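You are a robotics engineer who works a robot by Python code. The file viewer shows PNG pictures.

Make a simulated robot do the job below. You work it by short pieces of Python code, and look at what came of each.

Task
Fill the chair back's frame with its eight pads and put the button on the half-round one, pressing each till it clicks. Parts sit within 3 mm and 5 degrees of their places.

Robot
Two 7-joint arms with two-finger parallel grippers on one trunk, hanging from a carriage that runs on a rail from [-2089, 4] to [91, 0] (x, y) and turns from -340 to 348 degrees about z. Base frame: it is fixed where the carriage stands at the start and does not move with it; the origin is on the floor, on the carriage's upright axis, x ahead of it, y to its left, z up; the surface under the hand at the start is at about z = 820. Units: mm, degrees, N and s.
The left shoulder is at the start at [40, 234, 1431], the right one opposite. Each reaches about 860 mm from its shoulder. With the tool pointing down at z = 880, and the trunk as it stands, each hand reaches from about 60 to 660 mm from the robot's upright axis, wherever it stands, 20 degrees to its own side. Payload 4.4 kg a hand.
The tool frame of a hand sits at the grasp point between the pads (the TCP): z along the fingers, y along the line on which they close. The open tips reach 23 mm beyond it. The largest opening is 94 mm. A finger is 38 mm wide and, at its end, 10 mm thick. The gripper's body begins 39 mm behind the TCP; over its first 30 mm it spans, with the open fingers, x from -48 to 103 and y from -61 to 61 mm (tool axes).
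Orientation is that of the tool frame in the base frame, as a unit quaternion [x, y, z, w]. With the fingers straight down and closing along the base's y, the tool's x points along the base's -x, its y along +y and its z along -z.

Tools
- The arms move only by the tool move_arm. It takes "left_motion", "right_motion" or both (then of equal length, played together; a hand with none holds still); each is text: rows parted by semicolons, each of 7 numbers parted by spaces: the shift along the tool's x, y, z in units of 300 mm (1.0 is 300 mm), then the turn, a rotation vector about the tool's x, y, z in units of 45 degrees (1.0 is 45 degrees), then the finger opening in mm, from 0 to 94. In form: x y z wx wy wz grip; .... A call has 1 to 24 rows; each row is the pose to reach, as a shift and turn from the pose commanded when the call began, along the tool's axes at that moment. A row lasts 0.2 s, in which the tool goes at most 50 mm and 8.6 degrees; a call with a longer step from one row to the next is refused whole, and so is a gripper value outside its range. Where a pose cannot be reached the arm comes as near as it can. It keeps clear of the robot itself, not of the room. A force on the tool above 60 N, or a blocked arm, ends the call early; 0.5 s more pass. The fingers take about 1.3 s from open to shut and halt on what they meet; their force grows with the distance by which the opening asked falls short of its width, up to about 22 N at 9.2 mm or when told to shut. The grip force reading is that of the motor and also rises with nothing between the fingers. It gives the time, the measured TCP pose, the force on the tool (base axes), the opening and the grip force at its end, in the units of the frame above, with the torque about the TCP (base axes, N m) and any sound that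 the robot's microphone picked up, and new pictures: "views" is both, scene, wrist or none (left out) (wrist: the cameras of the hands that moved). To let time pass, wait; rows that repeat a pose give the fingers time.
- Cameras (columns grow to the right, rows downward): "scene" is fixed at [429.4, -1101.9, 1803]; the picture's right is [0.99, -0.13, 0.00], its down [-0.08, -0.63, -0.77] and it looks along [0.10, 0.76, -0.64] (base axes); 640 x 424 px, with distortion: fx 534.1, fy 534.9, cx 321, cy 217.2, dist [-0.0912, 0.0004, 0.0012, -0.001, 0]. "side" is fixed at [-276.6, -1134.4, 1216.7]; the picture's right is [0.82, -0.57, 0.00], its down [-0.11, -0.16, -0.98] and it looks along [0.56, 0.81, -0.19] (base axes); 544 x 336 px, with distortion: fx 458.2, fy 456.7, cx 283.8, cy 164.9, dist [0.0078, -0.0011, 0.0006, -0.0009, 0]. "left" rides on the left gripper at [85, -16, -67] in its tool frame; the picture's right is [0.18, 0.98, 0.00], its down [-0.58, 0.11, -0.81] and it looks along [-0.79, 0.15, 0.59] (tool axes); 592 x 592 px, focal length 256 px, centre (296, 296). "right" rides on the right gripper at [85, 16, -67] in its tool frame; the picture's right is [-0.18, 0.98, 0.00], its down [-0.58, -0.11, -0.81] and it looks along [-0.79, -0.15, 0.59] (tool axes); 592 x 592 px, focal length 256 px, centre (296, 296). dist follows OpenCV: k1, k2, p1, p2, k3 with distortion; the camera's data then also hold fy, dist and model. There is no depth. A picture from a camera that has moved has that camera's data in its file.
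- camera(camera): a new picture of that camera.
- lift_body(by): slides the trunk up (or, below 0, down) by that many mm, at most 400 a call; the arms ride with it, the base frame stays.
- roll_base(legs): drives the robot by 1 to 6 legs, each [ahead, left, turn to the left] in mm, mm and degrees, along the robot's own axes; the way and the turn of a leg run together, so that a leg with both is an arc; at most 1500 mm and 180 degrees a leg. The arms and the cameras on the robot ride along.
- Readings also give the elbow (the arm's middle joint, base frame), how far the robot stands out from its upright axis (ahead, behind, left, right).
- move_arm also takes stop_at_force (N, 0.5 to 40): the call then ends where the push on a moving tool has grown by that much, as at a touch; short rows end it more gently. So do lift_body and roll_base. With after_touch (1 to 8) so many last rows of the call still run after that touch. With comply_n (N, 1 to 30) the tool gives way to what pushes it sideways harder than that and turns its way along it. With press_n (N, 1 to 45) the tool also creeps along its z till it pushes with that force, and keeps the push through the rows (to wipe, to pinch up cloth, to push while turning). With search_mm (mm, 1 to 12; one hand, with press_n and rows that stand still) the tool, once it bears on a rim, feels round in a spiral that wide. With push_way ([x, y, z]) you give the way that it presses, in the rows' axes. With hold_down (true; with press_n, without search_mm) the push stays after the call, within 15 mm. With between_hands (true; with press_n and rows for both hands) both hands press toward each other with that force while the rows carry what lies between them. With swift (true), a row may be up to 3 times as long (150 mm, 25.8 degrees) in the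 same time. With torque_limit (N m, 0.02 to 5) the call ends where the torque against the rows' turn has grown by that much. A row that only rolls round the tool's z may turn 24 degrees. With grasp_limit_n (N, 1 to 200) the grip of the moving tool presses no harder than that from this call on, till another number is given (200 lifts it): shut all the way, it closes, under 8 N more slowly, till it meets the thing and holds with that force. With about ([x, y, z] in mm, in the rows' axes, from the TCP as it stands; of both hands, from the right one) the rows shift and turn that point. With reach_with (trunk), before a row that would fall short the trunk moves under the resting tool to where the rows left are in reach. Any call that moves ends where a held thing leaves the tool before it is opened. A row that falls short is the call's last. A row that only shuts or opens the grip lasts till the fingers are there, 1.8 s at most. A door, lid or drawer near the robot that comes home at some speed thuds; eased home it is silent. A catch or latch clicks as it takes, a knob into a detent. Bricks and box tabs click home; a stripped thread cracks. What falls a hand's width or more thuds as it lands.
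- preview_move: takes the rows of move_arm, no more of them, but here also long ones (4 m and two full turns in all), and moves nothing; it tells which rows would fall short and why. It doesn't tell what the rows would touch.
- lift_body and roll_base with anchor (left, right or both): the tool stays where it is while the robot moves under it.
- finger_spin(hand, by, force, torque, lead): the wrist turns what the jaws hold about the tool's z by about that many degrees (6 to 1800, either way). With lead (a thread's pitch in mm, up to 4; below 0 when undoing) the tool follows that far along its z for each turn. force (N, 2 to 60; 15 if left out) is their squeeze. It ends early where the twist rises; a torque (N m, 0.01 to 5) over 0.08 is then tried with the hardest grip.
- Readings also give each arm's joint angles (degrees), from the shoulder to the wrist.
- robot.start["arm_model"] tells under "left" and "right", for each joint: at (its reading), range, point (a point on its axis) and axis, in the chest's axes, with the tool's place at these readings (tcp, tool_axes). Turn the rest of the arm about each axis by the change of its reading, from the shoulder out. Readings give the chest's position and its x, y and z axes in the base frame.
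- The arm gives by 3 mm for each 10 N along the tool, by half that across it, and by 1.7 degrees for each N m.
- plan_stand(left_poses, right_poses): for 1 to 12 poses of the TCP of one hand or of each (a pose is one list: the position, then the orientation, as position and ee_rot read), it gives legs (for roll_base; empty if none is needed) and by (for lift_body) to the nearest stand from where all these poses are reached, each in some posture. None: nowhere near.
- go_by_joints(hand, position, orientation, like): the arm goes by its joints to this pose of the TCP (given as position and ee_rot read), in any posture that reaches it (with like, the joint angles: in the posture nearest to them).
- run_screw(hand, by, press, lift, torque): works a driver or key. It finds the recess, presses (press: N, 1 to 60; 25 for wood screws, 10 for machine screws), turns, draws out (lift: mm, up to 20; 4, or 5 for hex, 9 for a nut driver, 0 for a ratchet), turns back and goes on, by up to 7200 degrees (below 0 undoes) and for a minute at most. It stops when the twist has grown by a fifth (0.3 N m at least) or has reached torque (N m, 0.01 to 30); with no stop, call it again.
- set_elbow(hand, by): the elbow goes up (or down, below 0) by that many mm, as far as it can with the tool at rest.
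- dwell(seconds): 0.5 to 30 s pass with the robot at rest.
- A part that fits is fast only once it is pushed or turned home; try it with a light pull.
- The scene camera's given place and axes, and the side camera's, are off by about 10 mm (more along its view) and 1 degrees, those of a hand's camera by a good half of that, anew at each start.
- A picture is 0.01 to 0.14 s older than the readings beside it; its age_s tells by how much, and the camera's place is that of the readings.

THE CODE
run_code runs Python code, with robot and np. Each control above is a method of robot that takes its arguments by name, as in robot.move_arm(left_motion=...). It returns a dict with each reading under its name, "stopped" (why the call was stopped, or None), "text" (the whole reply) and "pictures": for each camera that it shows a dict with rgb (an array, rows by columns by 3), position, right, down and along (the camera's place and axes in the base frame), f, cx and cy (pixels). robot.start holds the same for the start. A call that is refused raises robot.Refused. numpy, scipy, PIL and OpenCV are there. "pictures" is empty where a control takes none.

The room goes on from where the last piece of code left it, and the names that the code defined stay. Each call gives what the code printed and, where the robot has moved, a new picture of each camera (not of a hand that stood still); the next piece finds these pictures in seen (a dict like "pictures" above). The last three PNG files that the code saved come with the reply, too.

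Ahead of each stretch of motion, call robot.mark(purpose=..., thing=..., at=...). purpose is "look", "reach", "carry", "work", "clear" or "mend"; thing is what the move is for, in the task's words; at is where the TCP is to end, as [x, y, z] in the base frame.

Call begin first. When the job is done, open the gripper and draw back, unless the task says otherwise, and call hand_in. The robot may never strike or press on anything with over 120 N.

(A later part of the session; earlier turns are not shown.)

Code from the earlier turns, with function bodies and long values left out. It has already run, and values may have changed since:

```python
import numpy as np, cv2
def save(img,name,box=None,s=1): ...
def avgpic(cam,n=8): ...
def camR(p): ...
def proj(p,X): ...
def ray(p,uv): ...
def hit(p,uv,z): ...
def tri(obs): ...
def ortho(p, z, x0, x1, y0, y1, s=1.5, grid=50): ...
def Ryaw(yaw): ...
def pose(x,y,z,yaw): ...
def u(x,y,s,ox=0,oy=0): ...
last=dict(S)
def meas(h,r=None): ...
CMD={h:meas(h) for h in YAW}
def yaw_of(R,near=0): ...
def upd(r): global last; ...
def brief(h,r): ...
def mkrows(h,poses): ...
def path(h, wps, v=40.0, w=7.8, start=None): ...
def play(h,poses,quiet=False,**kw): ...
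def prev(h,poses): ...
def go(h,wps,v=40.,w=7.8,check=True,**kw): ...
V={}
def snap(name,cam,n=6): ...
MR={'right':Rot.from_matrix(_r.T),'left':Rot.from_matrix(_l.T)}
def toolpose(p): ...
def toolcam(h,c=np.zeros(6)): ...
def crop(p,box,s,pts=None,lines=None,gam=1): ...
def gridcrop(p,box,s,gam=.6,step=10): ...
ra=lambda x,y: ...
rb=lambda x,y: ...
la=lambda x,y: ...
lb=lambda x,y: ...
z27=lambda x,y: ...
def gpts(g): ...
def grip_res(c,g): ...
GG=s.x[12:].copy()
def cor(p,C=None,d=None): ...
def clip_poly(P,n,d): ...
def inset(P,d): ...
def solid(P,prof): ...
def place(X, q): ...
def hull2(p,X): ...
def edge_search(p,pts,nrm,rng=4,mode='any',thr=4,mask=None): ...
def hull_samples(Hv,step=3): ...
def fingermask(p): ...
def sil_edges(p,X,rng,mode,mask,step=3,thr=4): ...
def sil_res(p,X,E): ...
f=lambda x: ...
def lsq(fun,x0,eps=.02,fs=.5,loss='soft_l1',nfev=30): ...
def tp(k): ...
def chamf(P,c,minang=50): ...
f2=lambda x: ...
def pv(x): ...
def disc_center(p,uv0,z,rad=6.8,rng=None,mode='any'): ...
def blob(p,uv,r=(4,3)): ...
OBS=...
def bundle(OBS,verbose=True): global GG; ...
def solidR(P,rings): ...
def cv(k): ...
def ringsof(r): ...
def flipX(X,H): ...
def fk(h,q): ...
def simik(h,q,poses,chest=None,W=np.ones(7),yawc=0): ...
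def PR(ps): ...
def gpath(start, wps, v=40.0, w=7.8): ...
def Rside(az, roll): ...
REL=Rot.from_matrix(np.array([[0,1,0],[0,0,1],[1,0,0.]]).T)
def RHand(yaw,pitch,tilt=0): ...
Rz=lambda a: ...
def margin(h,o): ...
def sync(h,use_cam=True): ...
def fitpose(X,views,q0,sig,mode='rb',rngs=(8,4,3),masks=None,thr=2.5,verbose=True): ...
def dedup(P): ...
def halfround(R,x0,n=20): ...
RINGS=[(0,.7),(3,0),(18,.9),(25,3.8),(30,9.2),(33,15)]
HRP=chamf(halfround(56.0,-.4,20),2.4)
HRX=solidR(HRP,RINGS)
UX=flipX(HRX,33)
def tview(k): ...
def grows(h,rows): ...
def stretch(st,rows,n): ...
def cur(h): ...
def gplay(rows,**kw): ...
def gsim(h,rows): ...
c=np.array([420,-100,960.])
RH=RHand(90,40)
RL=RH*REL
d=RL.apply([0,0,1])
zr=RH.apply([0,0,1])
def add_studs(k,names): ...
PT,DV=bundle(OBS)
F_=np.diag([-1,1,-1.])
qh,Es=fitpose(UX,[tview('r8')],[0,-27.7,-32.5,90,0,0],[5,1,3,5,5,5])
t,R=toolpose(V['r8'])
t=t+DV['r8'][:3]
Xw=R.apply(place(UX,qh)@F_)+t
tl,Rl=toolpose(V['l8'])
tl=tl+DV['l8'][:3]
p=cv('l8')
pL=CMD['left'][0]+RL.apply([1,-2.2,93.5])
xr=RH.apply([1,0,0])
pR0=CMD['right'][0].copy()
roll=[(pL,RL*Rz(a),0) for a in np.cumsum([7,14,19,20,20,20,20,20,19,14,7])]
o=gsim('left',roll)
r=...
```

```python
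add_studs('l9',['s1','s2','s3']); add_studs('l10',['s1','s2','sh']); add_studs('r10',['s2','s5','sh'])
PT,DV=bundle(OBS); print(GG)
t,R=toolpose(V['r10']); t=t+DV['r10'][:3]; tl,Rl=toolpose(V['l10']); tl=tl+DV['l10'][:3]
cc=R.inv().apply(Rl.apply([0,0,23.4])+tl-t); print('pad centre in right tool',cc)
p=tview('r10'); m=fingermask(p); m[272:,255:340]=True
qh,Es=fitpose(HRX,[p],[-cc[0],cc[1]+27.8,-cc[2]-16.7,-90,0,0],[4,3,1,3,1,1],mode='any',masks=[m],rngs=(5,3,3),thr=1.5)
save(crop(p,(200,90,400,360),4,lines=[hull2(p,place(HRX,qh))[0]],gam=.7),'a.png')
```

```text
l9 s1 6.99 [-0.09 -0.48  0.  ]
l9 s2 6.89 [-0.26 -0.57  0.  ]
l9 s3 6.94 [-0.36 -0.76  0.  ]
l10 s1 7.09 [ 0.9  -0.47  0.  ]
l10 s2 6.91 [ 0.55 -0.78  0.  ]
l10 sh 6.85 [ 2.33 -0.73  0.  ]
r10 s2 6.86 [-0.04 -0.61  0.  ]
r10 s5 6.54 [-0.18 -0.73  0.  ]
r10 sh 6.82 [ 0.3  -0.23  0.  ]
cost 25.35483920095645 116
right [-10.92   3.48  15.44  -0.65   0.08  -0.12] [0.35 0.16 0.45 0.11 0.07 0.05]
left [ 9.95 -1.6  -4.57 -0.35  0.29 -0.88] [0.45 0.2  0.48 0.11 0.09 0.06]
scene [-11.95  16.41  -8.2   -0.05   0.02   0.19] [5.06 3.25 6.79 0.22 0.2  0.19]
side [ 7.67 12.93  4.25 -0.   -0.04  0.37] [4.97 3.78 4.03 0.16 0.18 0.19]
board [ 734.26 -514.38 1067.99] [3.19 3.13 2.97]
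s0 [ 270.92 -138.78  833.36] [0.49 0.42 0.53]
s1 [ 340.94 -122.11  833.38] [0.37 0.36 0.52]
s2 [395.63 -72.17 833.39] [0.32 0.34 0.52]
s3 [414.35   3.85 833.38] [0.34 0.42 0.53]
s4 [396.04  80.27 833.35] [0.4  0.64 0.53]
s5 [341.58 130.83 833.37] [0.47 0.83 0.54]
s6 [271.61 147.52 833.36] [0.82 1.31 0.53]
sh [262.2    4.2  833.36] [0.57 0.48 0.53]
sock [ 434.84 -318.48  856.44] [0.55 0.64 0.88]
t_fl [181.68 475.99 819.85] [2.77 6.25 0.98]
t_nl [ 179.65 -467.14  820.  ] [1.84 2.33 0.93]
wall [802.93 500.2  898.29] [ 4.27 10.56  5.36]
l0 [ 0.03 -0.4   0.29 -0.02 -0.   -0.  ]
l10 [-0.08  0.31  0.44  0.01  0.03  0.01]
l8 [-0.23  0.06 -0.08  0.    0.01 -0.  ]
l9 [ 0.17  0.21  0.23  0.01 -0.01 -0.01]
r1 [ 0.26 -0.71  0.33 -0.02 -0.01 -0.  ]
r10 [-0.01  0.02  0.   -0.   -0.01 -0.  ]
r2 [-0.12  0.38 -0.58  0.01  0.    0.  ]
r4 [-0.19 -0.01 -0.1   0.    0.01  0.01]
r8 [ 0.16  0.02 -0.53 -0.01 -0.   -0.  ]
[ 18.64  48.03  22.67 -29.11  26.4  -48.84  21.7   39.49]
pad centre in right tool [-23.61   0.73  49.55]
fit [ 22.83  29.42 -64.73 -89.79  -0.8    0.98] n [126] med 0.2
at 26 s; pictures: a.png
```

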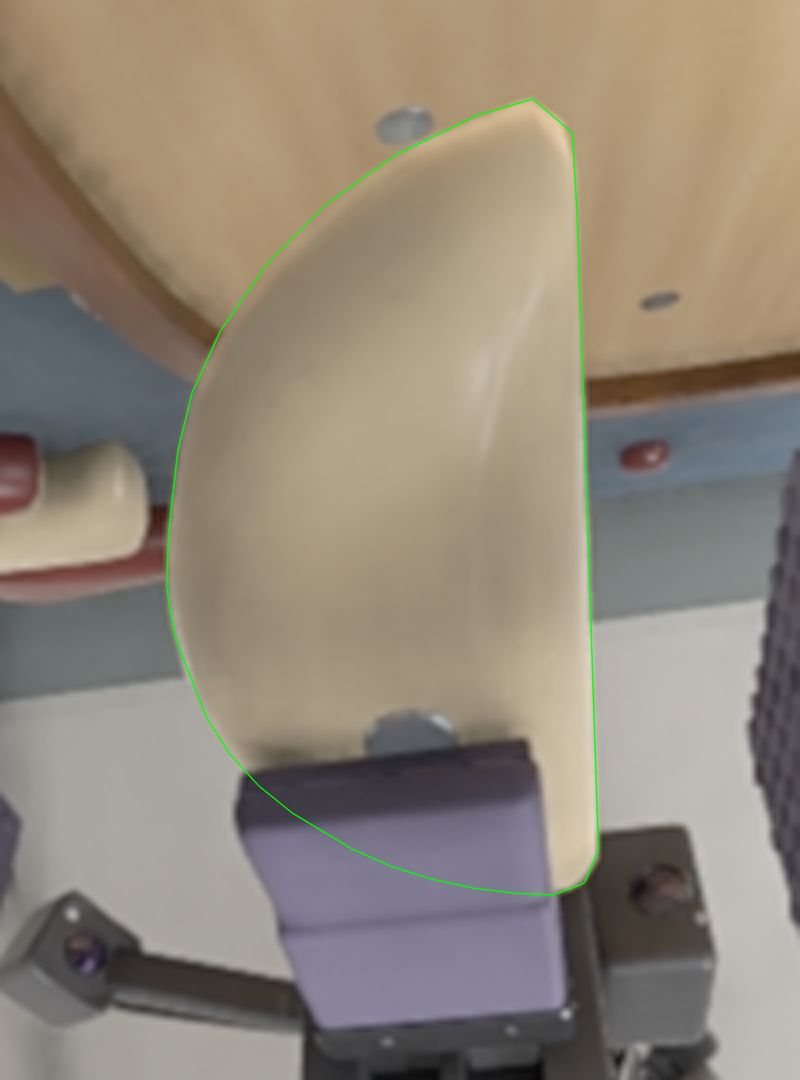

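```python
pR1=CMD['right'][0]+RH.apply([-23,1.2,39.5])
robot.mark(purpose='mend',thing='half-round pad',at=list(pR1))
r=gplay({'right':gpath(cur('right'),[(pR1,RH,74)],v=16)})
if not r['stopped'] and np.linalg.norm(last['right_wrist_force'])<4:
    r=gplay({'right':[(pR1,RH,0)]*2})
snap('r11','right')
p=tview('r11'); m=fingermask(p); m[300:]=True
qh,Es=fitpose(HRX,[p],[0,27.8,-26,-90,0,0],[4,3,2,3,1,1],mode='any',masks=[m],rngs=(5,3,3),thr=1.5)
ims=[ortho(cv(k),833,210,540,-240,250,1.3,50) for k in('r4','r8','r10','l0','l5','l8','l9','l10')]
save(np.vstack([np.hstack(ims[:4]),np.hstack(ims[4:])]),'a.png')
```

```text
t=27.8 right p=[ 419.8 -110.7  966.3] yaw=89.63 tilt=[-0.07 36.96] F=[-0.2, 0.0, 0.2] T=[-0.05, 0.01, 0.0] w=74.4 gf=0.1
   j=[25.7, 35.0, -65.9, 105.0, 67.0, -55.2, -49.2] elbow=[204.7, -455.6, 1147.1] out=[446.0, 94.0, 468.0, 503.0] chest=[86.4, -0.6, 1432.2] stopped=None {"right joints allow a turn about the tool's z of": [260.0, -130.0]}
t=29.1 right p=[ 419.8 -110.9  967.6] yaw=89.63 tilt=[-0.07 36.96] F=[1.0, -0.5, -0.1] T=[-0.02, -0.01, 0.02] w=55.2 gf=21.7
   j=[25.7, 35.0, -65.9, 105.1, 67.0, -55.2, -49.2] elbow=[204.7, -455.6, 1147.1] out=[446.0, 94.0, 468.0, 503.0] chest=[86.5, -0.6, 1432.2] stopped=None {'left_mean force': [-0.21, 0.01, 0.08], 'right_mean force': [-0.09, -0.03, -0.09], "right joints allow a turn about the tool's z of": [260.0, -130.0]}
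fit [  1.88  27.57 -23.99 -90.52   6.97  -0.16] n [111] med 0.24
at 29 s; pictures: scene, right, side, a.png
```

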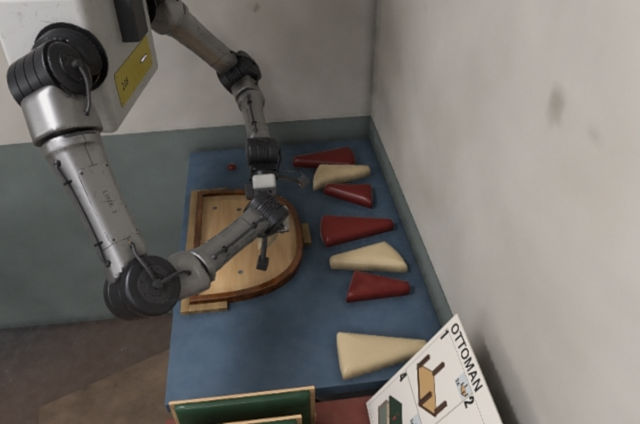

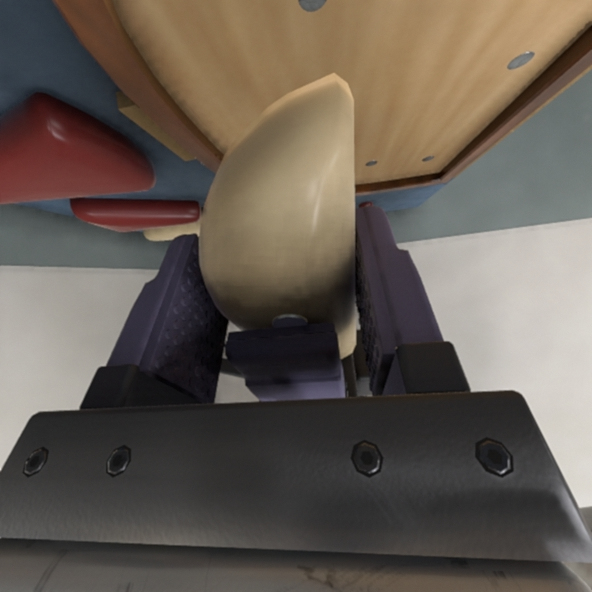

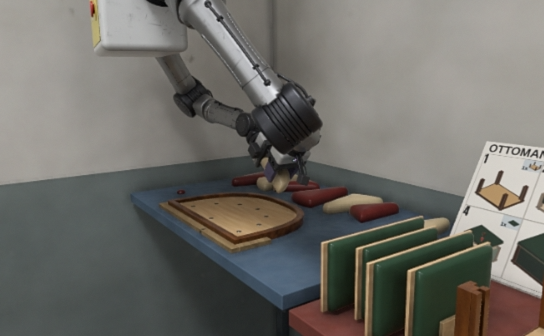

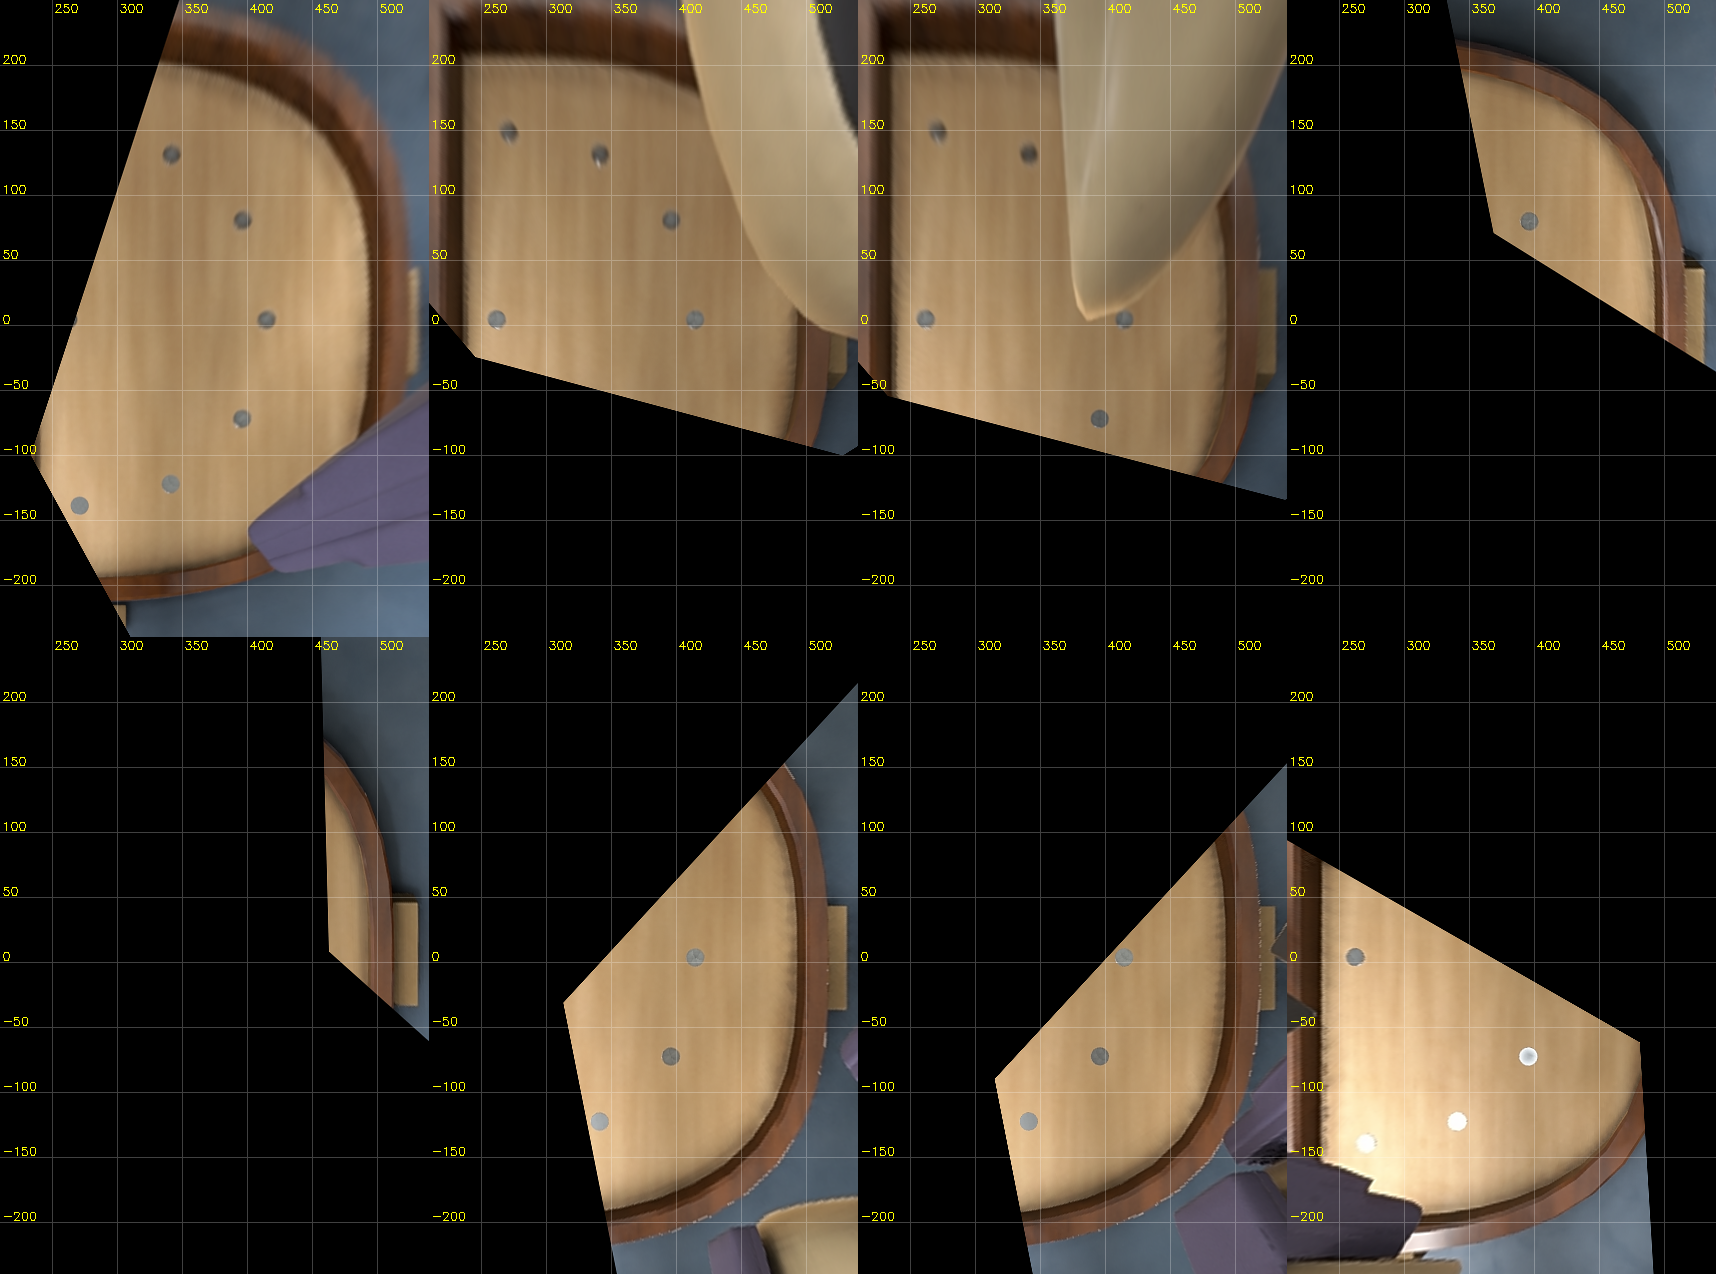

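```python
ZF=832.8
def rad_se(th,a,b,n): return (abs(np.cos(th)/b)**n+abs(np.sin(th)/a)**n)**(-1/n)
FR=np.array([236.5,4.2,-.1,203,258,2.7]) # cx,cy,yaw,a,b,n
def fr2w(P,FR): return Rz(FR[2]).apply(np.c_[P,np.zeros(len(P))])[:,:2]+FR[:2]
def w2fr(P,FR): return Rz(-FR[2]).apply(np.c_[P[:,:2]-FR[:2],np.zeros(len(P))])[:,:2]
def floor_edges(k,W,N,z,rng=4):
    p=cv(k); A=proj(p,np.c_[W,np.full(len(W),z)]); B=proj(p,np.c_[W+N,np.full(len(W),z)]); T=proj(p,np.c_[W+N[:,::-1]*[1,-1],np.full(len(W),z)])-A
    n=np.c_[T[:,1],-T[:,0]]; n/=np.linalg.norm(n,axis=1,keepdims=True)+1e-9; n*=np.sign(((B-A)*n).sum(1))[:,None]
    E,idx=edge_search(p,A,n,rng,'any',6,fingermask(p)); return hit(p,E,z) if len(E) else np.zeros((0,3))
arc={'r4':(-14,64),'r8':(50,88),'r10':(62,88),'l8':(-60,28),'l9':(-62,20),'l10':(-68,-35)}
bot={'r8':(10,195),'r10':(-50,195),'l10':(-140,70)}
EA={};EB={}
for k,(t0,t1) in arc.items():
    th=np.radians(np.arange(t0,t1,.5)); U=np.c_[np.cos(th),np.sin(th)]; P=U*rad_se(th,*FR[3:])[:,None]; T=np.gradient(P,axis=0); N=np.c_[T[:,1],-T[:,0]]; N/=np.linalg.norm(N,axis=1,keepdims=True)
    EA[k]=floor_edges(k,fr2w(P,FR),N,ZF,3 if k[0]=='r' else 5)
for k,(y0,y1) in bot.items():
    y=np.arange(y0,y1,3.); EB[k]=floor_edges(k,fr2w(np.c_[0*y,y],FR),np.c_[0*y-1,0*y],ZF,3)
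def fres(x):
    out=[]
    for k,E in EA.items():
        P=w2fr(E,x); out.append((np.linalg.norm(P,axis=1)-rad_se(np.arctan2(P[:,1],P[:,0]),*x[3:]))*(1 if k[0]=='l' else .5))
    for k,E in EB.items(): out.append(w2fr(E,x)[:,0])
    Q=w2fr(np.array([PT[f's{i}'] for i in range(7)]+[PT['sh']]),x)
    out.append(8*np.r_[Q[:4,1]+Q[6:2:-1,1],Q[:3,0]-Q[6:3:-1,0],2*Q[7,1]])
    return np.concatenate(out)
s=lsq(fres,FR,eps=.005); FR=s.x; print(FR,np.median(abs(s.fun)))
Q=w2fr(np.array([PT[f's{i}'] for i in range(7)]+[PT['sh']]),FR); print(Q)
import matplotlib; matplotlib.use('Agg'); import matplotlib.pyplot as plt
fig,ax=plt.subplots(2,1,figsize=(12,7))
for k,E in EA.items():
    P=w2fr(E,FR); th=np.arctan2(P[:,1],P[:,0]); ax[0].plot(np.degrees(th),np.linalg.norm(P,axis=1)-rad_se(th,*FR[3:]),'.',label=k)
for k,E in EB.items(): P=w2fr(E,FR); ax[1].plot(P[:,1],P[:,0],'.',label=k)
for a in ax: a.legend();a.grid();a.set_ylim(-4,4)
plt.savefig('a.png')
```

```text
[235.47   5.15  -0.14 202.45 257.35   2.87] 0.2781088827079543
[[  35.79 -143.84]
 [ 105.77 -127.01]
 [ 160.34  -76.94]
 [ 178.88   -0.87]
 [ 160.39   75.5 ]
 [ 105.8   125.93]
 [  35.79  142.46]
 [  26.72   -0.89]]
Traceback (most recent call last):
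  File "code35", line 29, in <module>
    import matplotlib; matplotlib.use('Agg'); import matplotlib.pyplot as plt
    ^^^^^^^^^^^^^^^^^
ModuleNotFoundError: No module named 'matplotlib'
at 29 s; pictures: none, as the robot has not moved
```

```python
for k,E in EA.items():
    P=w2fr(E,FR); th=np.arctan2(P[:,1],P[:,0]); e=np.linalg.norm(P,axis=1)-rad_se(th,*FR[3:]); th=np.degrees(th)
    print(k,[(b,round(float(np.median(e[abs(th-b)<4])),1)) for b in range(-88,89,8) if (abs(th-b)<4).sum()>3])
for k,E in EB.items():
    P=w2fr(E,FR); print(k,[(b,round(float(np.median(P[abs(P[:,1]-b)<20,0])),1)) for b in range(-200,201,40) if (abs(P[:,1]-b)<20).sum()>3])
def wedge(i,sp,FR=None):
    # sp: side inset, outer inset, inner distance, corner cut
    FR=FR if FR is not None else globals()['FR']
    t0=np.radians(-90+i*180/7); t1=t0+np.pi/7; tm=(t0+t1)/2
    th=np.linspace(t0,t1,7); P=np.vstack([[0,0],np.c_[np.cos(th),np.sin(th)]*rad_se(th,FR[3]-sp[1],FR[4]-sp[1],FR[5])[:,None]])
    P=clip_poly(P,np.array([np.sin(t0),-np.cos(t0)]),-sp[0]); P=clip_poly(P,np.array([-np.sin(t1),np.cos(t1)]),-sp[0])
    P=clip_poly(P,-np.array([np.cos(tm),np.sin(tm)]),-sp[2]); P=chamf(dedup(P),sp[3])
    c_,s_=np.cos(tm),np.sin(tm); return P@np.array([[c_,-s_],[s_,c_]])
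def centroid(P):
    Q=np.roll(P,-1,0); c_=P[:,0]*Q[:,1]-Q[:,0]*P[:,1]; return ((P+Q)*c_[:,None]).sum(0)/(3*c_.sum())
TH=lambda i:-90+(i+.5)*180/7
SP=np.array([1.5,3,60,2.4])
for i in range(7):
    c_=centroid(wedge(i,SP)); print(i,Rz(TH(i)).apply([*c_,0])[:2],Q[i],c_)
print(centroid(HRP))
ims=[ortho(cv(k),828,480,810,-500,450,1.3,50) for k in('l5','r0','sc5')]
save(np.hstack(ims),'a.png')
```

```text
r4 [(-8, 0.8), (0, 0.9), (8, 0.9), (16, 1.1), (24, 1.0), (32, 0.7), (40, 0.7), (48, 0.2), (56, 0.1), (64, -0.1)]
r8 [(48, 0.7), (56, 0.7), (64, 0.6), (72, 0.5), (80, 0.4), (88, 0.5)]
r10 [(64, 1.0), (72, 1.1), (80, 1.2), (88, 1.2)]
l8 [(-56, -0.1), (-48, 0.1), (-40, 0.3), (-32, 0.4), (-24, 0.3), (-16, 0.2), (-8, 0.0), (0, 0.0), (8, -0.1), (16, -0.5), (24, -0.9)]
l9 [(-64, -0.5), (-56, -0.5), (-48, -0.2), (-40, -0.1), (-32, -0.0), (-24, -0.1), (-16, -0.1), (-8, -0.3), (0, -0.2), (8, -0.4)]
l10 [(-64, -0.7), (-56, -0.5), (-48, -0.3), (-40, -0.4)]
r8 [(0, 0.1), (40, 0.1), (80, 0.1), (120, 0.1), (160, -0.1), (200, -0.0)]
r10 [(-40, -0.1), (0, -0.0), (40, -0.1), (80, -0.2), (120, -0.2), (160, -0.2), (200, -0.6)]
l10 [(-120, 0.5), (-80, 0.6), (0, 0.4)]
0 [  33.79 -141.85] [  35.79 -143.84] [145.81   1.38]
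1 [ 105.3  -127.42] [ 105.77 -127.01] [165.27   2.88]
2 [162.4  -77.86] [160.34 -76.94] [180.1    0.31]
3 [177.7  -0. ] [178.88  -0.87] [177.7  -0. ]
4 [162.4   77.86] [160.39  75.5 ] [180.1   -0.31]
5 [105.3  127.42] [105.8  125.93] [165.27  -2.88]
6 [ 33.79 141.85] [ 35.79 142.46] [145.81  -1.38]
[23.55 -0.  ]
at 29 s; pictures: a.png
```

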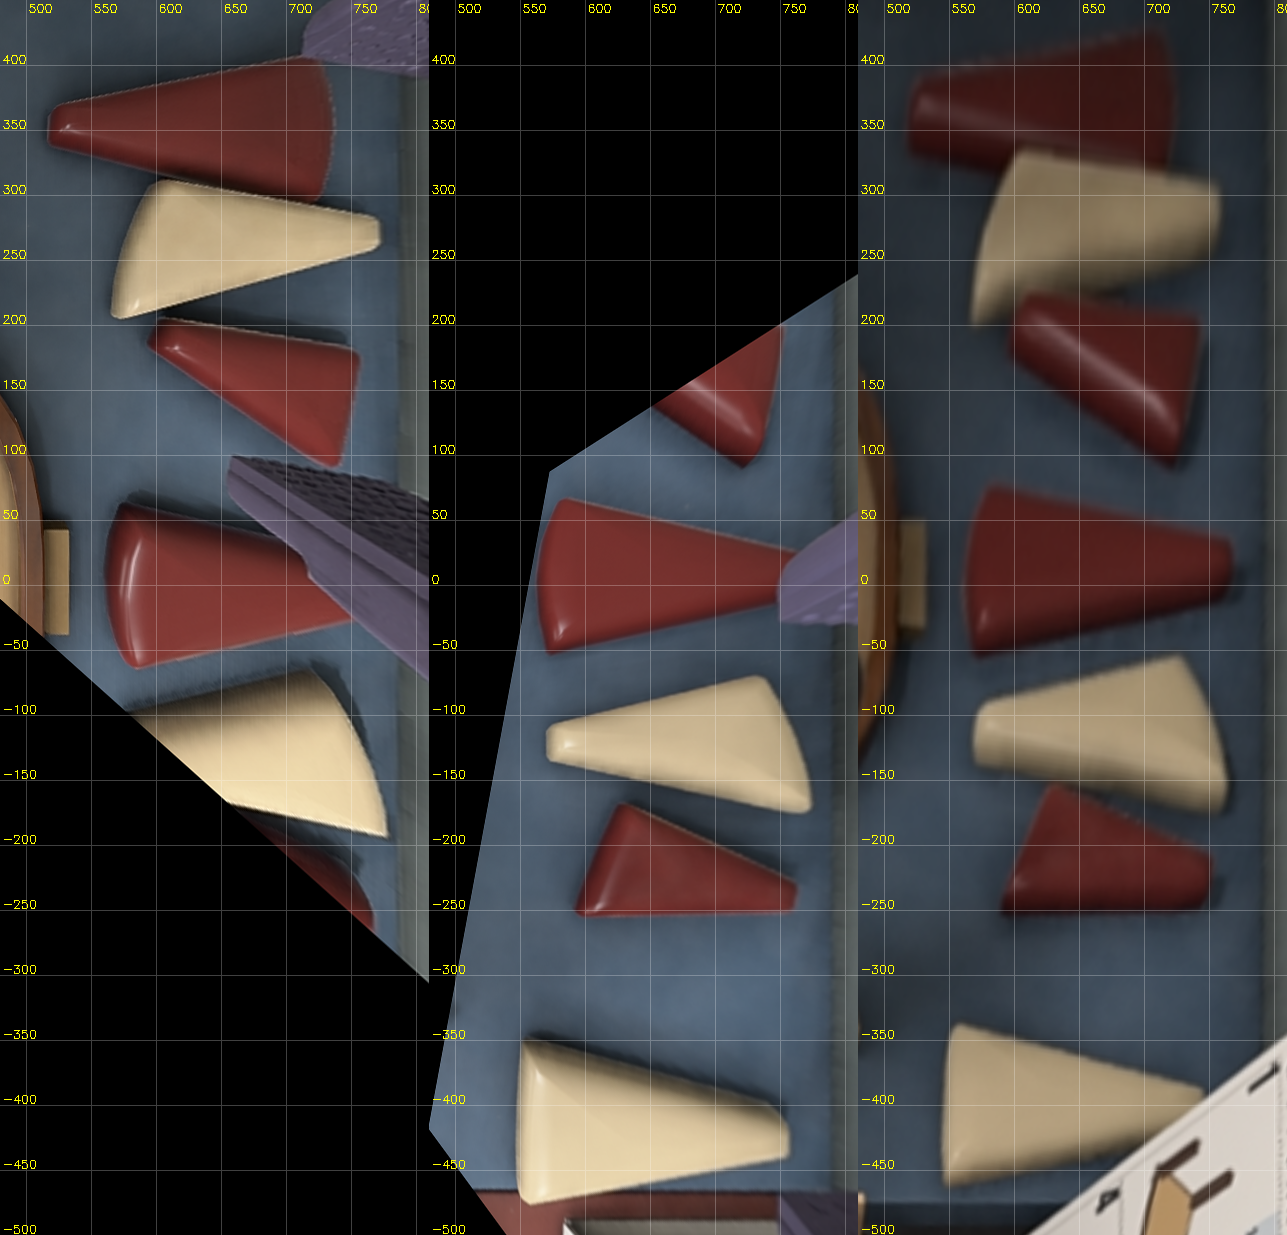

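```python
ZT=821.
def wfree(w):
    al,d0,r0,r1,r2,r3,cc=w; s_=np.linspace(-1,1,9); th=np.radians(al)*s_; r=r0+r1*s_+r2*s_**2+r3*(s_**3-s_)
    P=np.vstack([[0,0],np.c_[np.cos(th),np.sin(th)]*r[:,None]]); P=chamf(dedup(clip_poly(P,np.array([-1.,0]),-d0)),cc)
    return P-centroid(P)
def wsolid(w): 
    return solidR(wfree(w),RINGS)
def wnom(i,ins=9):
    s_=np.linspace(-1,1,21); r=rad_se(np.radians(TH(i)+s_*90/7),*FR[3:])-ins
    return np.r_[90/7,54,np.linalg.lstsq(np.c_[s_**0,s_,s_**2,s_**3-s_],r,rcond=None)[0],2.4]
for i in range(4): print(i,wnom(i))
PAD={'A':dict(i=4,q=[638,352,0]),'B':dict(i=1,q=[648,262,183]),'C':dict(i=6,q=[678,162,-22]),'D':dict(i=2,q=[640,7,180]),'E':dict(i=5,q=[675,-124,0]),'F':dict(i=0,q=[660,-222,168]),'G':dict(i=3,q=[625,-408,178])}
VW={'A':['l0','l5','sc5'],'B':['l0','l5','sc5'],'C':['l5','sc5','r8'],'D':['l0','l5','r0','sc5','r10'],'E':['r0','sc5','l8'],'F':['r0','sc5','r1','r4'],'G':['r0','sc5','r1','r5']}
def padX(n,w=None,q=None):
    P=PAD[n]; q=P['q'] if q is None else q; return place(wsolid(P['w'] if w is None else w),[q[0],q[1],P.get('z',ZT),q[2]])
for n,P in PAD.items(): P['w']=wnom(P['i'])
def othermask(p,n,extra=()):
    m=fingermask(p).astype(np.uint8); m2=np.zeros_like(m)
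    for X in [padX(o) for o in PAD if o!=n]+list(extra):
        if (((X-p['position'])@p['along'])>3).sum()>10: cv2.fillConvexPoly(m2,np.clip(hull2(p,X)[0],-20000,20000).round().astype(np.int32),1)
    return (m|cv2.dilate(m2,np.ones((5,5),np.uint8)))>0
def fitpad(n,views,w0=None,wsig=np.array([.5,5,8,30,8,4,1.]),rngs=(7,4,3),mode='rb'):
    P=PAD[n]; ps=[cv(k) for k in views]; ms=[othermask(p,n) for p in ps]; w0=P['w'] if w0 is None else w0
    x=np.r_[P['q'],P['w'],np.zeros(2*len(ps))]
    def mk_(x):
        X=padX(n,x[3:10],x[:3]); return [X+[*x[10+2*j:12+2*j],0] for j in range(len(ps))]
    for rng in rngs:
        Es=[sil_edges(p,X,rng if p['cam'] in MR else 3,mode,m,thr=2.5) for p,X,m in zip(ps,mk_(x),ms)]
        s=lsq(lambda x:np.concatenate([sil_res(p,X,E) for p,X,E in zip(ps,mk_(x),Es)]+[(x[3:10]-w0)/wsig*.5,x[10:]/np.repeat([1 if p['cam'] in MR else 3 for p in ps],2)]),x,nfev=12,loss='soft_l1' if rng>3 else 'cauchy'); x=s.x
    P['q']=x[:3].copy(); P['w']=x[3:10].copy(); print(n,x[:3],x[3:10],x[10:],[len(E) for E in Es],np.median(abs(s.fun)).round(2))
import time; t0=time.time()
for n in PAD: fitpad(n,VW[n])
print(time.time()-t0)
ims=[crop(cv(k),(0,0,592,300),2.4,lines=[hull2(cv(k),padX(n))[0] for n in PAD if k in VW[n]]) for k in('l5','r0')]
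save(np.vstack(ims),'a.png')
```

```text
0 [ 12.86  54.   198.14   8.81   4.13  -0.27   2.4 ]
1 [ 12.86  54.   229.8   18.36  -0.33  -1.53   2.4 ]
2 [ 12.86  54.   255.64   2.3   -5.64   1.04   2.4 ]
3 [ 12.86  54.   248.51   0.     4.08   0.     2.4 ]
A [637.62 352.97   0.58] [ 10.86  71.49 276.51  -4.32  -5.25  -2.36   2.82] [-0.16 -2.73  0.16  0.04  0.04  0.42] [77, 126, 37] 0.21
B [648.63 262.19 182.68] [ 12.88  58.08 236.17  18.73  -0.17  -1.06   2.11] [ 0.79 -2.85 -0.26  0.04 -0.17  4.98] [70, 112, 27] 0.13
C [680.56 166.24 -21.85] [ 12.8   59.64 204.95 -10.85   5.15  -1.     0.71] [-0.48 -5.53 -0.34  1.56  4.13  3.69] [80, 33, 35] 0.16
D [645.11   4.94 179.9 ] [ 13.02  54.87 254.     4.59  -4.24   3.57   2.17] [ 0.33 -2.48 -0.31 -0.06 -2.29  0.09 -4.08  5.94  0.17  6.86] [93, 110, 164, 61, 125] 0.28
E [ 678.82 -122.8     0.72] [ 12.9   57.01 237.46 -18.14  -0.67   2.1    2.67] [-0.17  0.21 -1.9   3.02  0.33 -0.62] [138, 61, 50] 0.11
F [ 667.65 -219.6   168.22] [ 12.96  57.36 203.16   8.95   3.92   0.57   2.12] [-0.37 -1.36 -2.68  7.76  0.34  0.34  3.15 -0.1 ] [108, 48, 85, 47] 0.14
G [ 627.65 -409.31  177.7 ] [ 12.77  58.64 257.68   0.23   3.99   0.88   2.58] [-1.1  -0.58 -3.16  2.93  0.1   0.43  1.45 -0.07] [157, 74, 100, 83] 0.13
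7.3555216789245605
at 29 s; pictures: a.png
```

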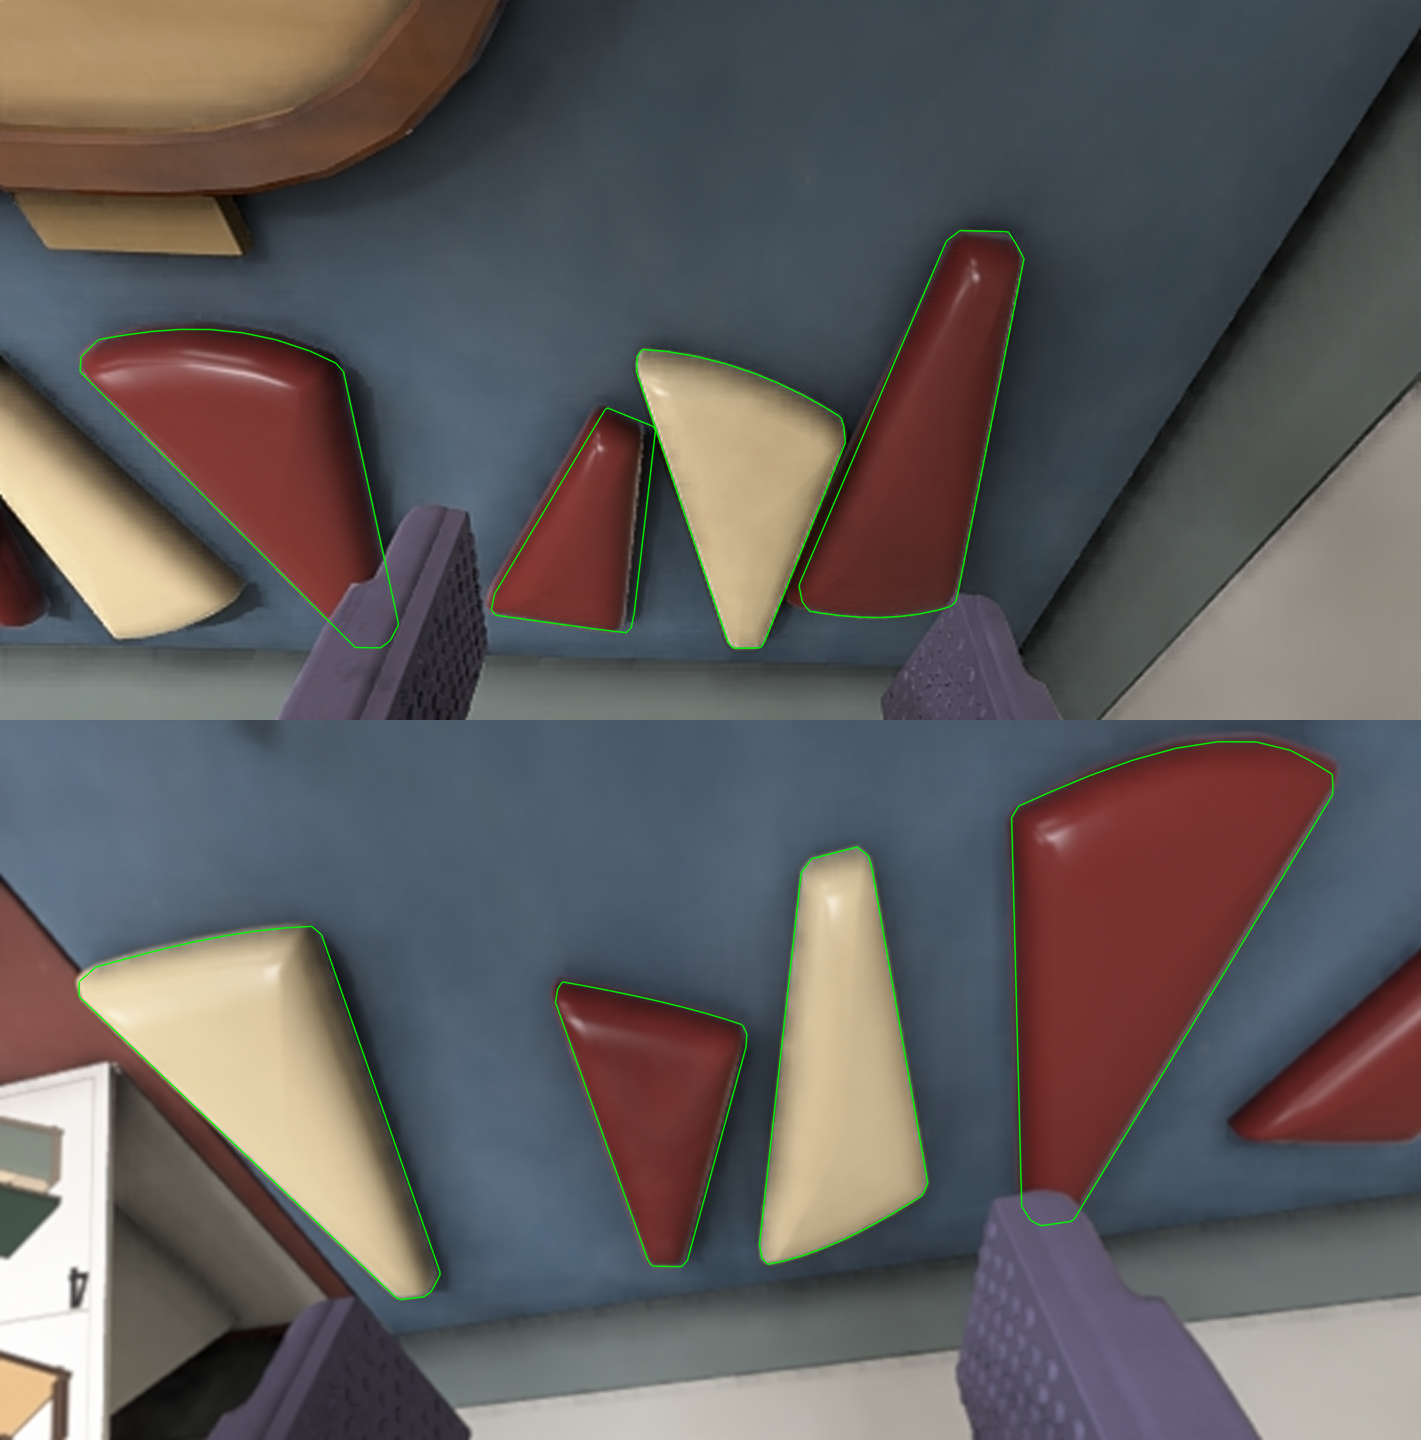

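```python
RL2=CMD['left'][1]
rl=gpath((pL-d*50,RL2,46),[(pL-d*100,RL2,50),(np.array([500,80,1062.]),RHand(90,62)*REL*Rz(100),70),(np.array([600,190,1070.]),Ryaw(-22),80)])
o=gsim('left',rl); print(o[:,8].round(),o[:,5].round())
rr=gpath(cur('right'),[(np.array([400,-108,958.]),RHand(90,36),0),(np.array([268,-10,895.]),Ryaw(90),0)],v=25,w=5)
o=gsim('right',rr)
for k,uv in(('r2',(285,299.2)),('r3',u(770,778,7,180,190))):
    p=tview(k); q_,_=fitpose(HRX,[p],[0,27.8,-36,-90,0,0],[4,3,3,3,.1,.1],verbose=True)
    print(Rz(-q_[3]).apply(hit(p,[uv],q_[2]+34.3)[0]-q_[:3]))
```

```text
left 24 end [  36.   46.  -49.  105.   56.  -95.   32.  388.  439. 1219.    0.    0.] margin [ 95.  63.  67.  18. 104.  20.  74.] elbow y 410.0 460.0 min z 1181.0 err 0.1
[410. 436. 446. 453. 457. 460. 460. 459. 458. 456. 454. 453. 454. 455. 456. 456. 455. 453. 451. 449. 446. 443. 440. 439.] [-34. -35. -38. -41. -44. -47. -50. -53. -56. -59. -62. -65. -67. -70. -72. -75. -78. -81. -84. -87. -90. -92. -94. -95.]
right 10 end [  16.   15.  -85.  105.   18.  -92.  -14.  179. -324. 1078.    0.    0.] margin [ 82.  38.  62.  32. 101.  23. 125.] elbow y -453.0 -324.0 min z 1078.0 err 0.0
fit [  1.7   26.1  -37.02 -90.17  -0.7    0.01] n [233] med 0.22
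[24.82  0.11 34.3 ]
fit [  0.74  27.9  -35.46 -89.85  -0.01   0.  ] n [171] med 0.28
[24.67 -0.   34.3 ]
at 29 s; pictures: none, as the robot has not moved
```

```python
def null_elbow(h,q,dz):
    q=np.array(q,float); z0=fk(h,q)[2][3][2]
    for _ in range(600):
        t,Rt,pts,axs=fk(h,q)
        if abs(pts[3][2]-z0)>=abs(dz): break
        J=np.vstack([np.cross(axs,(t-pts)/1000).T,axs.T]); nv=np.linalg.svd(J)[2][-1]
        e=fk(h,q+nv*.3)[2][3][2]-pts[3][2]; q+=nv*.3*np.sign(e*dz)
    return q
def gsim(h,rows,q=None,chest=None):
    o=simik(h,last[h+'_joint angles'] if q is None else q,[x[:2] for x in rows],chest,yawc=-9.9)
    print(h,len(rows),'end',o[-1].round(),'margin',margin(h,o).round(),'elbow y',o[:,8].min().round(),o[:,8].max().round(),'min z',o[:,9].min().round(),'err',o[:,10].max().round(1)); return o
for dz in(0,-50,-75):
    q=null_elbow('left',last['left_joint angles'],dz)
    rl=gpath((pL,RL2,46),[(pL-d*72,RL2,48),(np.array([470,10,1030.]),RHand(90,48)*REL*Rz(145),56),(np.array([615,185,985.]),Ryaw(-22),80)])
    o=gsim('left',rl,q); print(o[:,8].round())
```

```text
left 25 end [  29.   37.  -45.   92.   46.  -90.   23.  370.  401. 1171.    0.    0.] margin [ 93.  56.  66.  25. 107.  25.  74.] elbow y 370.0 437.0 min z 1156.0 err 0.1
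[370. 397. 418. 424. 426. 426. 427. 431. 433. 435. 437. 437. 437. 435. 434. 432. 429. 426. 423. 419. 415. 411. 406. 403. 401.]
left 25 end [  18.   21.  -18.   92.   26. -102.    6.  323.  325. 1106.    0.    0.] margin [ 77.  44.  89.  25. 109.  13.  54.] elbow y 325.0 403.0 min z 1104.0 err 0.0
[354. 380. 400. 403. 401. 399. 397. 397. 397. 396. 394. 391. 388. 384. 379. 374. 368. 362. 356. 350. 344. 338. 332. 327. 325.]
left 25 end [  15.    9.   -3.   92.   10. -107.   -8.  302.  256. 1083.    0.    0.] margin [ 69.  32. 102.  25. 112.   8.  43.] elbow y 256.0 366.0 min z 1073.0 err 0.0
[323. 348. 366. 365. 361. 356. 351. 349. 346. 342. 338. 332. 326. 320. 313. 306. 299. 292. 285. 278. 272. 266. 261. 258. 256.]
at 29 s; pictures: none, as the robot has not moved
```

```python
robot.mark(purpose='clear',thing='half-round pad',at=[615,190,975])
r=gplay({'left':[(pL,RL2,46)]})
r=robot.set_elbow(hand='left',by=-62); upd(r); brief('left',r); print(last['right_grip_width'])
rl=gpath(cur('left'),[(pL-d*35,RL2,46),(pL-d*72,RL2,48),(np.array([470,10,1025.]),RHand(90,48)*REL*Rz(145),56),(np.array([615,190,975.]),Ryaw(-22),84)],w=8.3)
o=gsim('left',rl)
rr=gpath(cur('right'),[(np.array([268,-10,895.]),Ryaw(90),0)],v=22,w=5)
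rr=[cur('right')]*(len(rl)-len(rr))+rr
if o[:,8].max()<402 and last['right_grip_width']>54.5 and not r['stopped']:
    robot.mark(purpose='carry',thing='half-round pad',at=[266,4.5,869])
    r=gplay({'left':rl,'right':rr})
    snap('l12','left');snap('r12','right')
```

```text
t=29.9 left p=[420.8 -85.1 976.4] yaw=-180.05 tilt=[ -0.1  -43.86] F=[0.2, -0.2, -0.4] T=[0.04, -0.03, 0.02] w=45.7 gf=0.2
   j=[32.1, 30.9, -81.5, 106.4, 43.3, -32.6, -98.8] elbow=[379.0, 357.3, 1146.8] out=[446.0, 94.0, 468.0, 503.0] chest=[86.5, -0.6, 1432.2] stopped=None {'left_mean force': [0.26, -0.03, -0.04], 'right_mean force': [-0.05, 0.01, 0.24], "left joints allow a turn about the tool's z of": [200.0, -240.0]}
t=31.3 left p=[421.  -85.  976.4] yaw=-180.05 tilt=[ -0.1  -43.86] F=[0.6, 0.3, 0.5] T=[0.03, 0.03, 0.02] w=45.7 gf=0.0
   j=[10.8, 22.9, -53.2, 106.4, 47.6, -49.7, -123.7] elbow=[271.8, 330.5, 1086.5] out=[446.0, 94.0, 434.0, 503.0] chest=[86.7, -0.5, 1431.7] stopped=None {}
55.2
left 24 end [  16.   16.  -11.   91.   19. -103.   -1.  310.  299. 1093.    0.    0.] margin [ 73.  39.  95.  25. 110.  12.  49.] elbow y 299.0 390.0 min z 1088.0 err 0.0
t=36.5 left p=[616.2 190.2 975.3] yaw=-21.90 tilt=[-0.09  0.13] F=[0.3, -0.9, 0.9] T=[0.01, 0.0, 0.02] w=83.7 gf=0.0
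   j=[16.2, 16.9, -12.4, 90.5, 19.8, -102.9, 0.2] elbow=[314.0, 302.6, 1092.1] out=[539.0, 94.0, 405.0, 360.0] chest=[86.6, -0.6, 1432.4] stopped=None {"left joints allow a turn about the tool's z of": [200.0, -130.0], "right joints allow a turn about the tool's z of": [170.0, -210.0]}
t=36.5 right p=[269.1 -10.7 895.8] yaw=90.16 tilt=[0.08 0.08] F=[0.4, -0.7, 0.1] T=[0.01, -0.02, 0.0] w=55.2 gf=22.2
   j=[16.9, 15.4, -85.8, 105.6, 18.0, -91.2, -13.9] elbow=[178.8, -325.2, 1080.6] out=[539.0, 94.0, 405.0, 360.0] chest=[86.6, -0.6, 1432.4] stopped=None {"left joints allow a turn about the tool's z of": [200.0, -130.0], "right joints allow a turn about the tool's z of": [170.0, -210.0]}
at 36 s; pictures: scene, right, left, side
```

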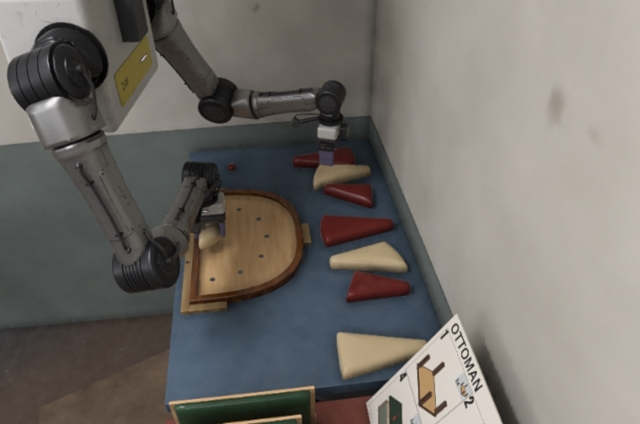

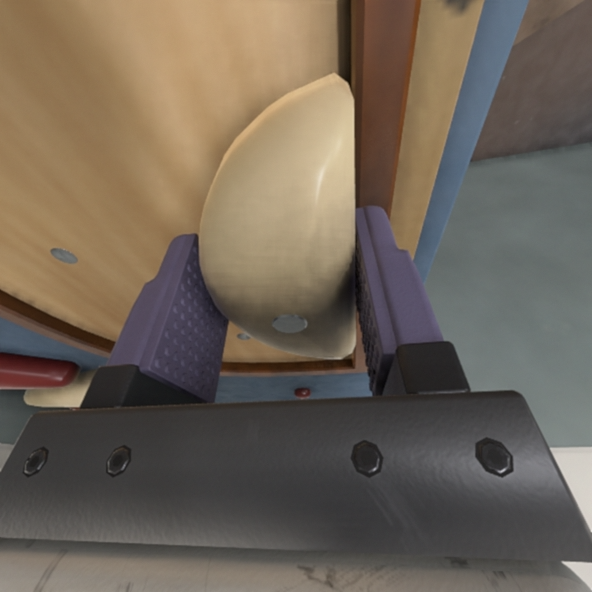

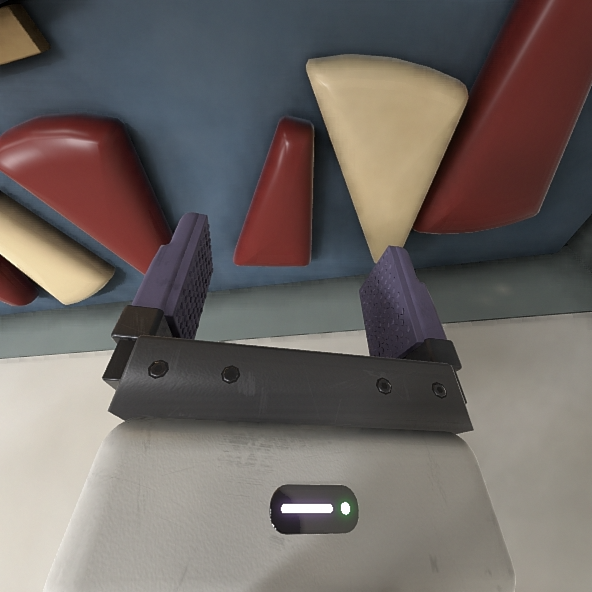

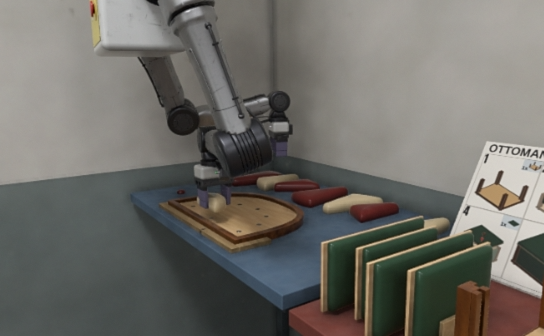

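```python
tp('r12'); add_studs('r12',['s4','s5','s6'])
p=tview('r12')
qh,Es=fitpose(HRX,[p],[0,27.8,-26,-90,0,0],[4,3,2,3,1,1],mode='any',rngs=(6,3,3),thr=1.5)
c_,rad=disc_center(p,(290,324),qh[2]+34.3,5.9); print('socket',hit(p,[c_],qh[2]+34.3),rad)
pw=cv('r12')
L=[proj(pw,np.c_[fr2w(np.array([[dx,-90],[dx,200.]]),FR),[z,z]]) for dx,z in((0,ZF),(0,ZF+12))]
save(crop(p,(190,0,440,380),3.5,lines=[hull2(p,place(HRX,qh))[0]]+L,gam=.7),'a.png')
save(crop(p,(320,0,440,120),9,gam=.6),'b.png')
```

```text
r12 cam-derived [268.69  -9.41 896.42] 90.19 [0.14 0.12] cmd [268. -10. 895.]
r12 s4 6.83 [5.75 4.01 0.  ]
r12 s5 7.18 [-0.19  1.68  0.  ]
r12 s6 7.35 [0.91 2.58 0.  ]
fit [  0.36  28.64 -25.16 -89.47  -0.57   2.29] n [167] med 0.28
socket [[-0.56  3.59  9.14]] 6.0838338539529815
at 36 s; pictures: a.png, b.png
```

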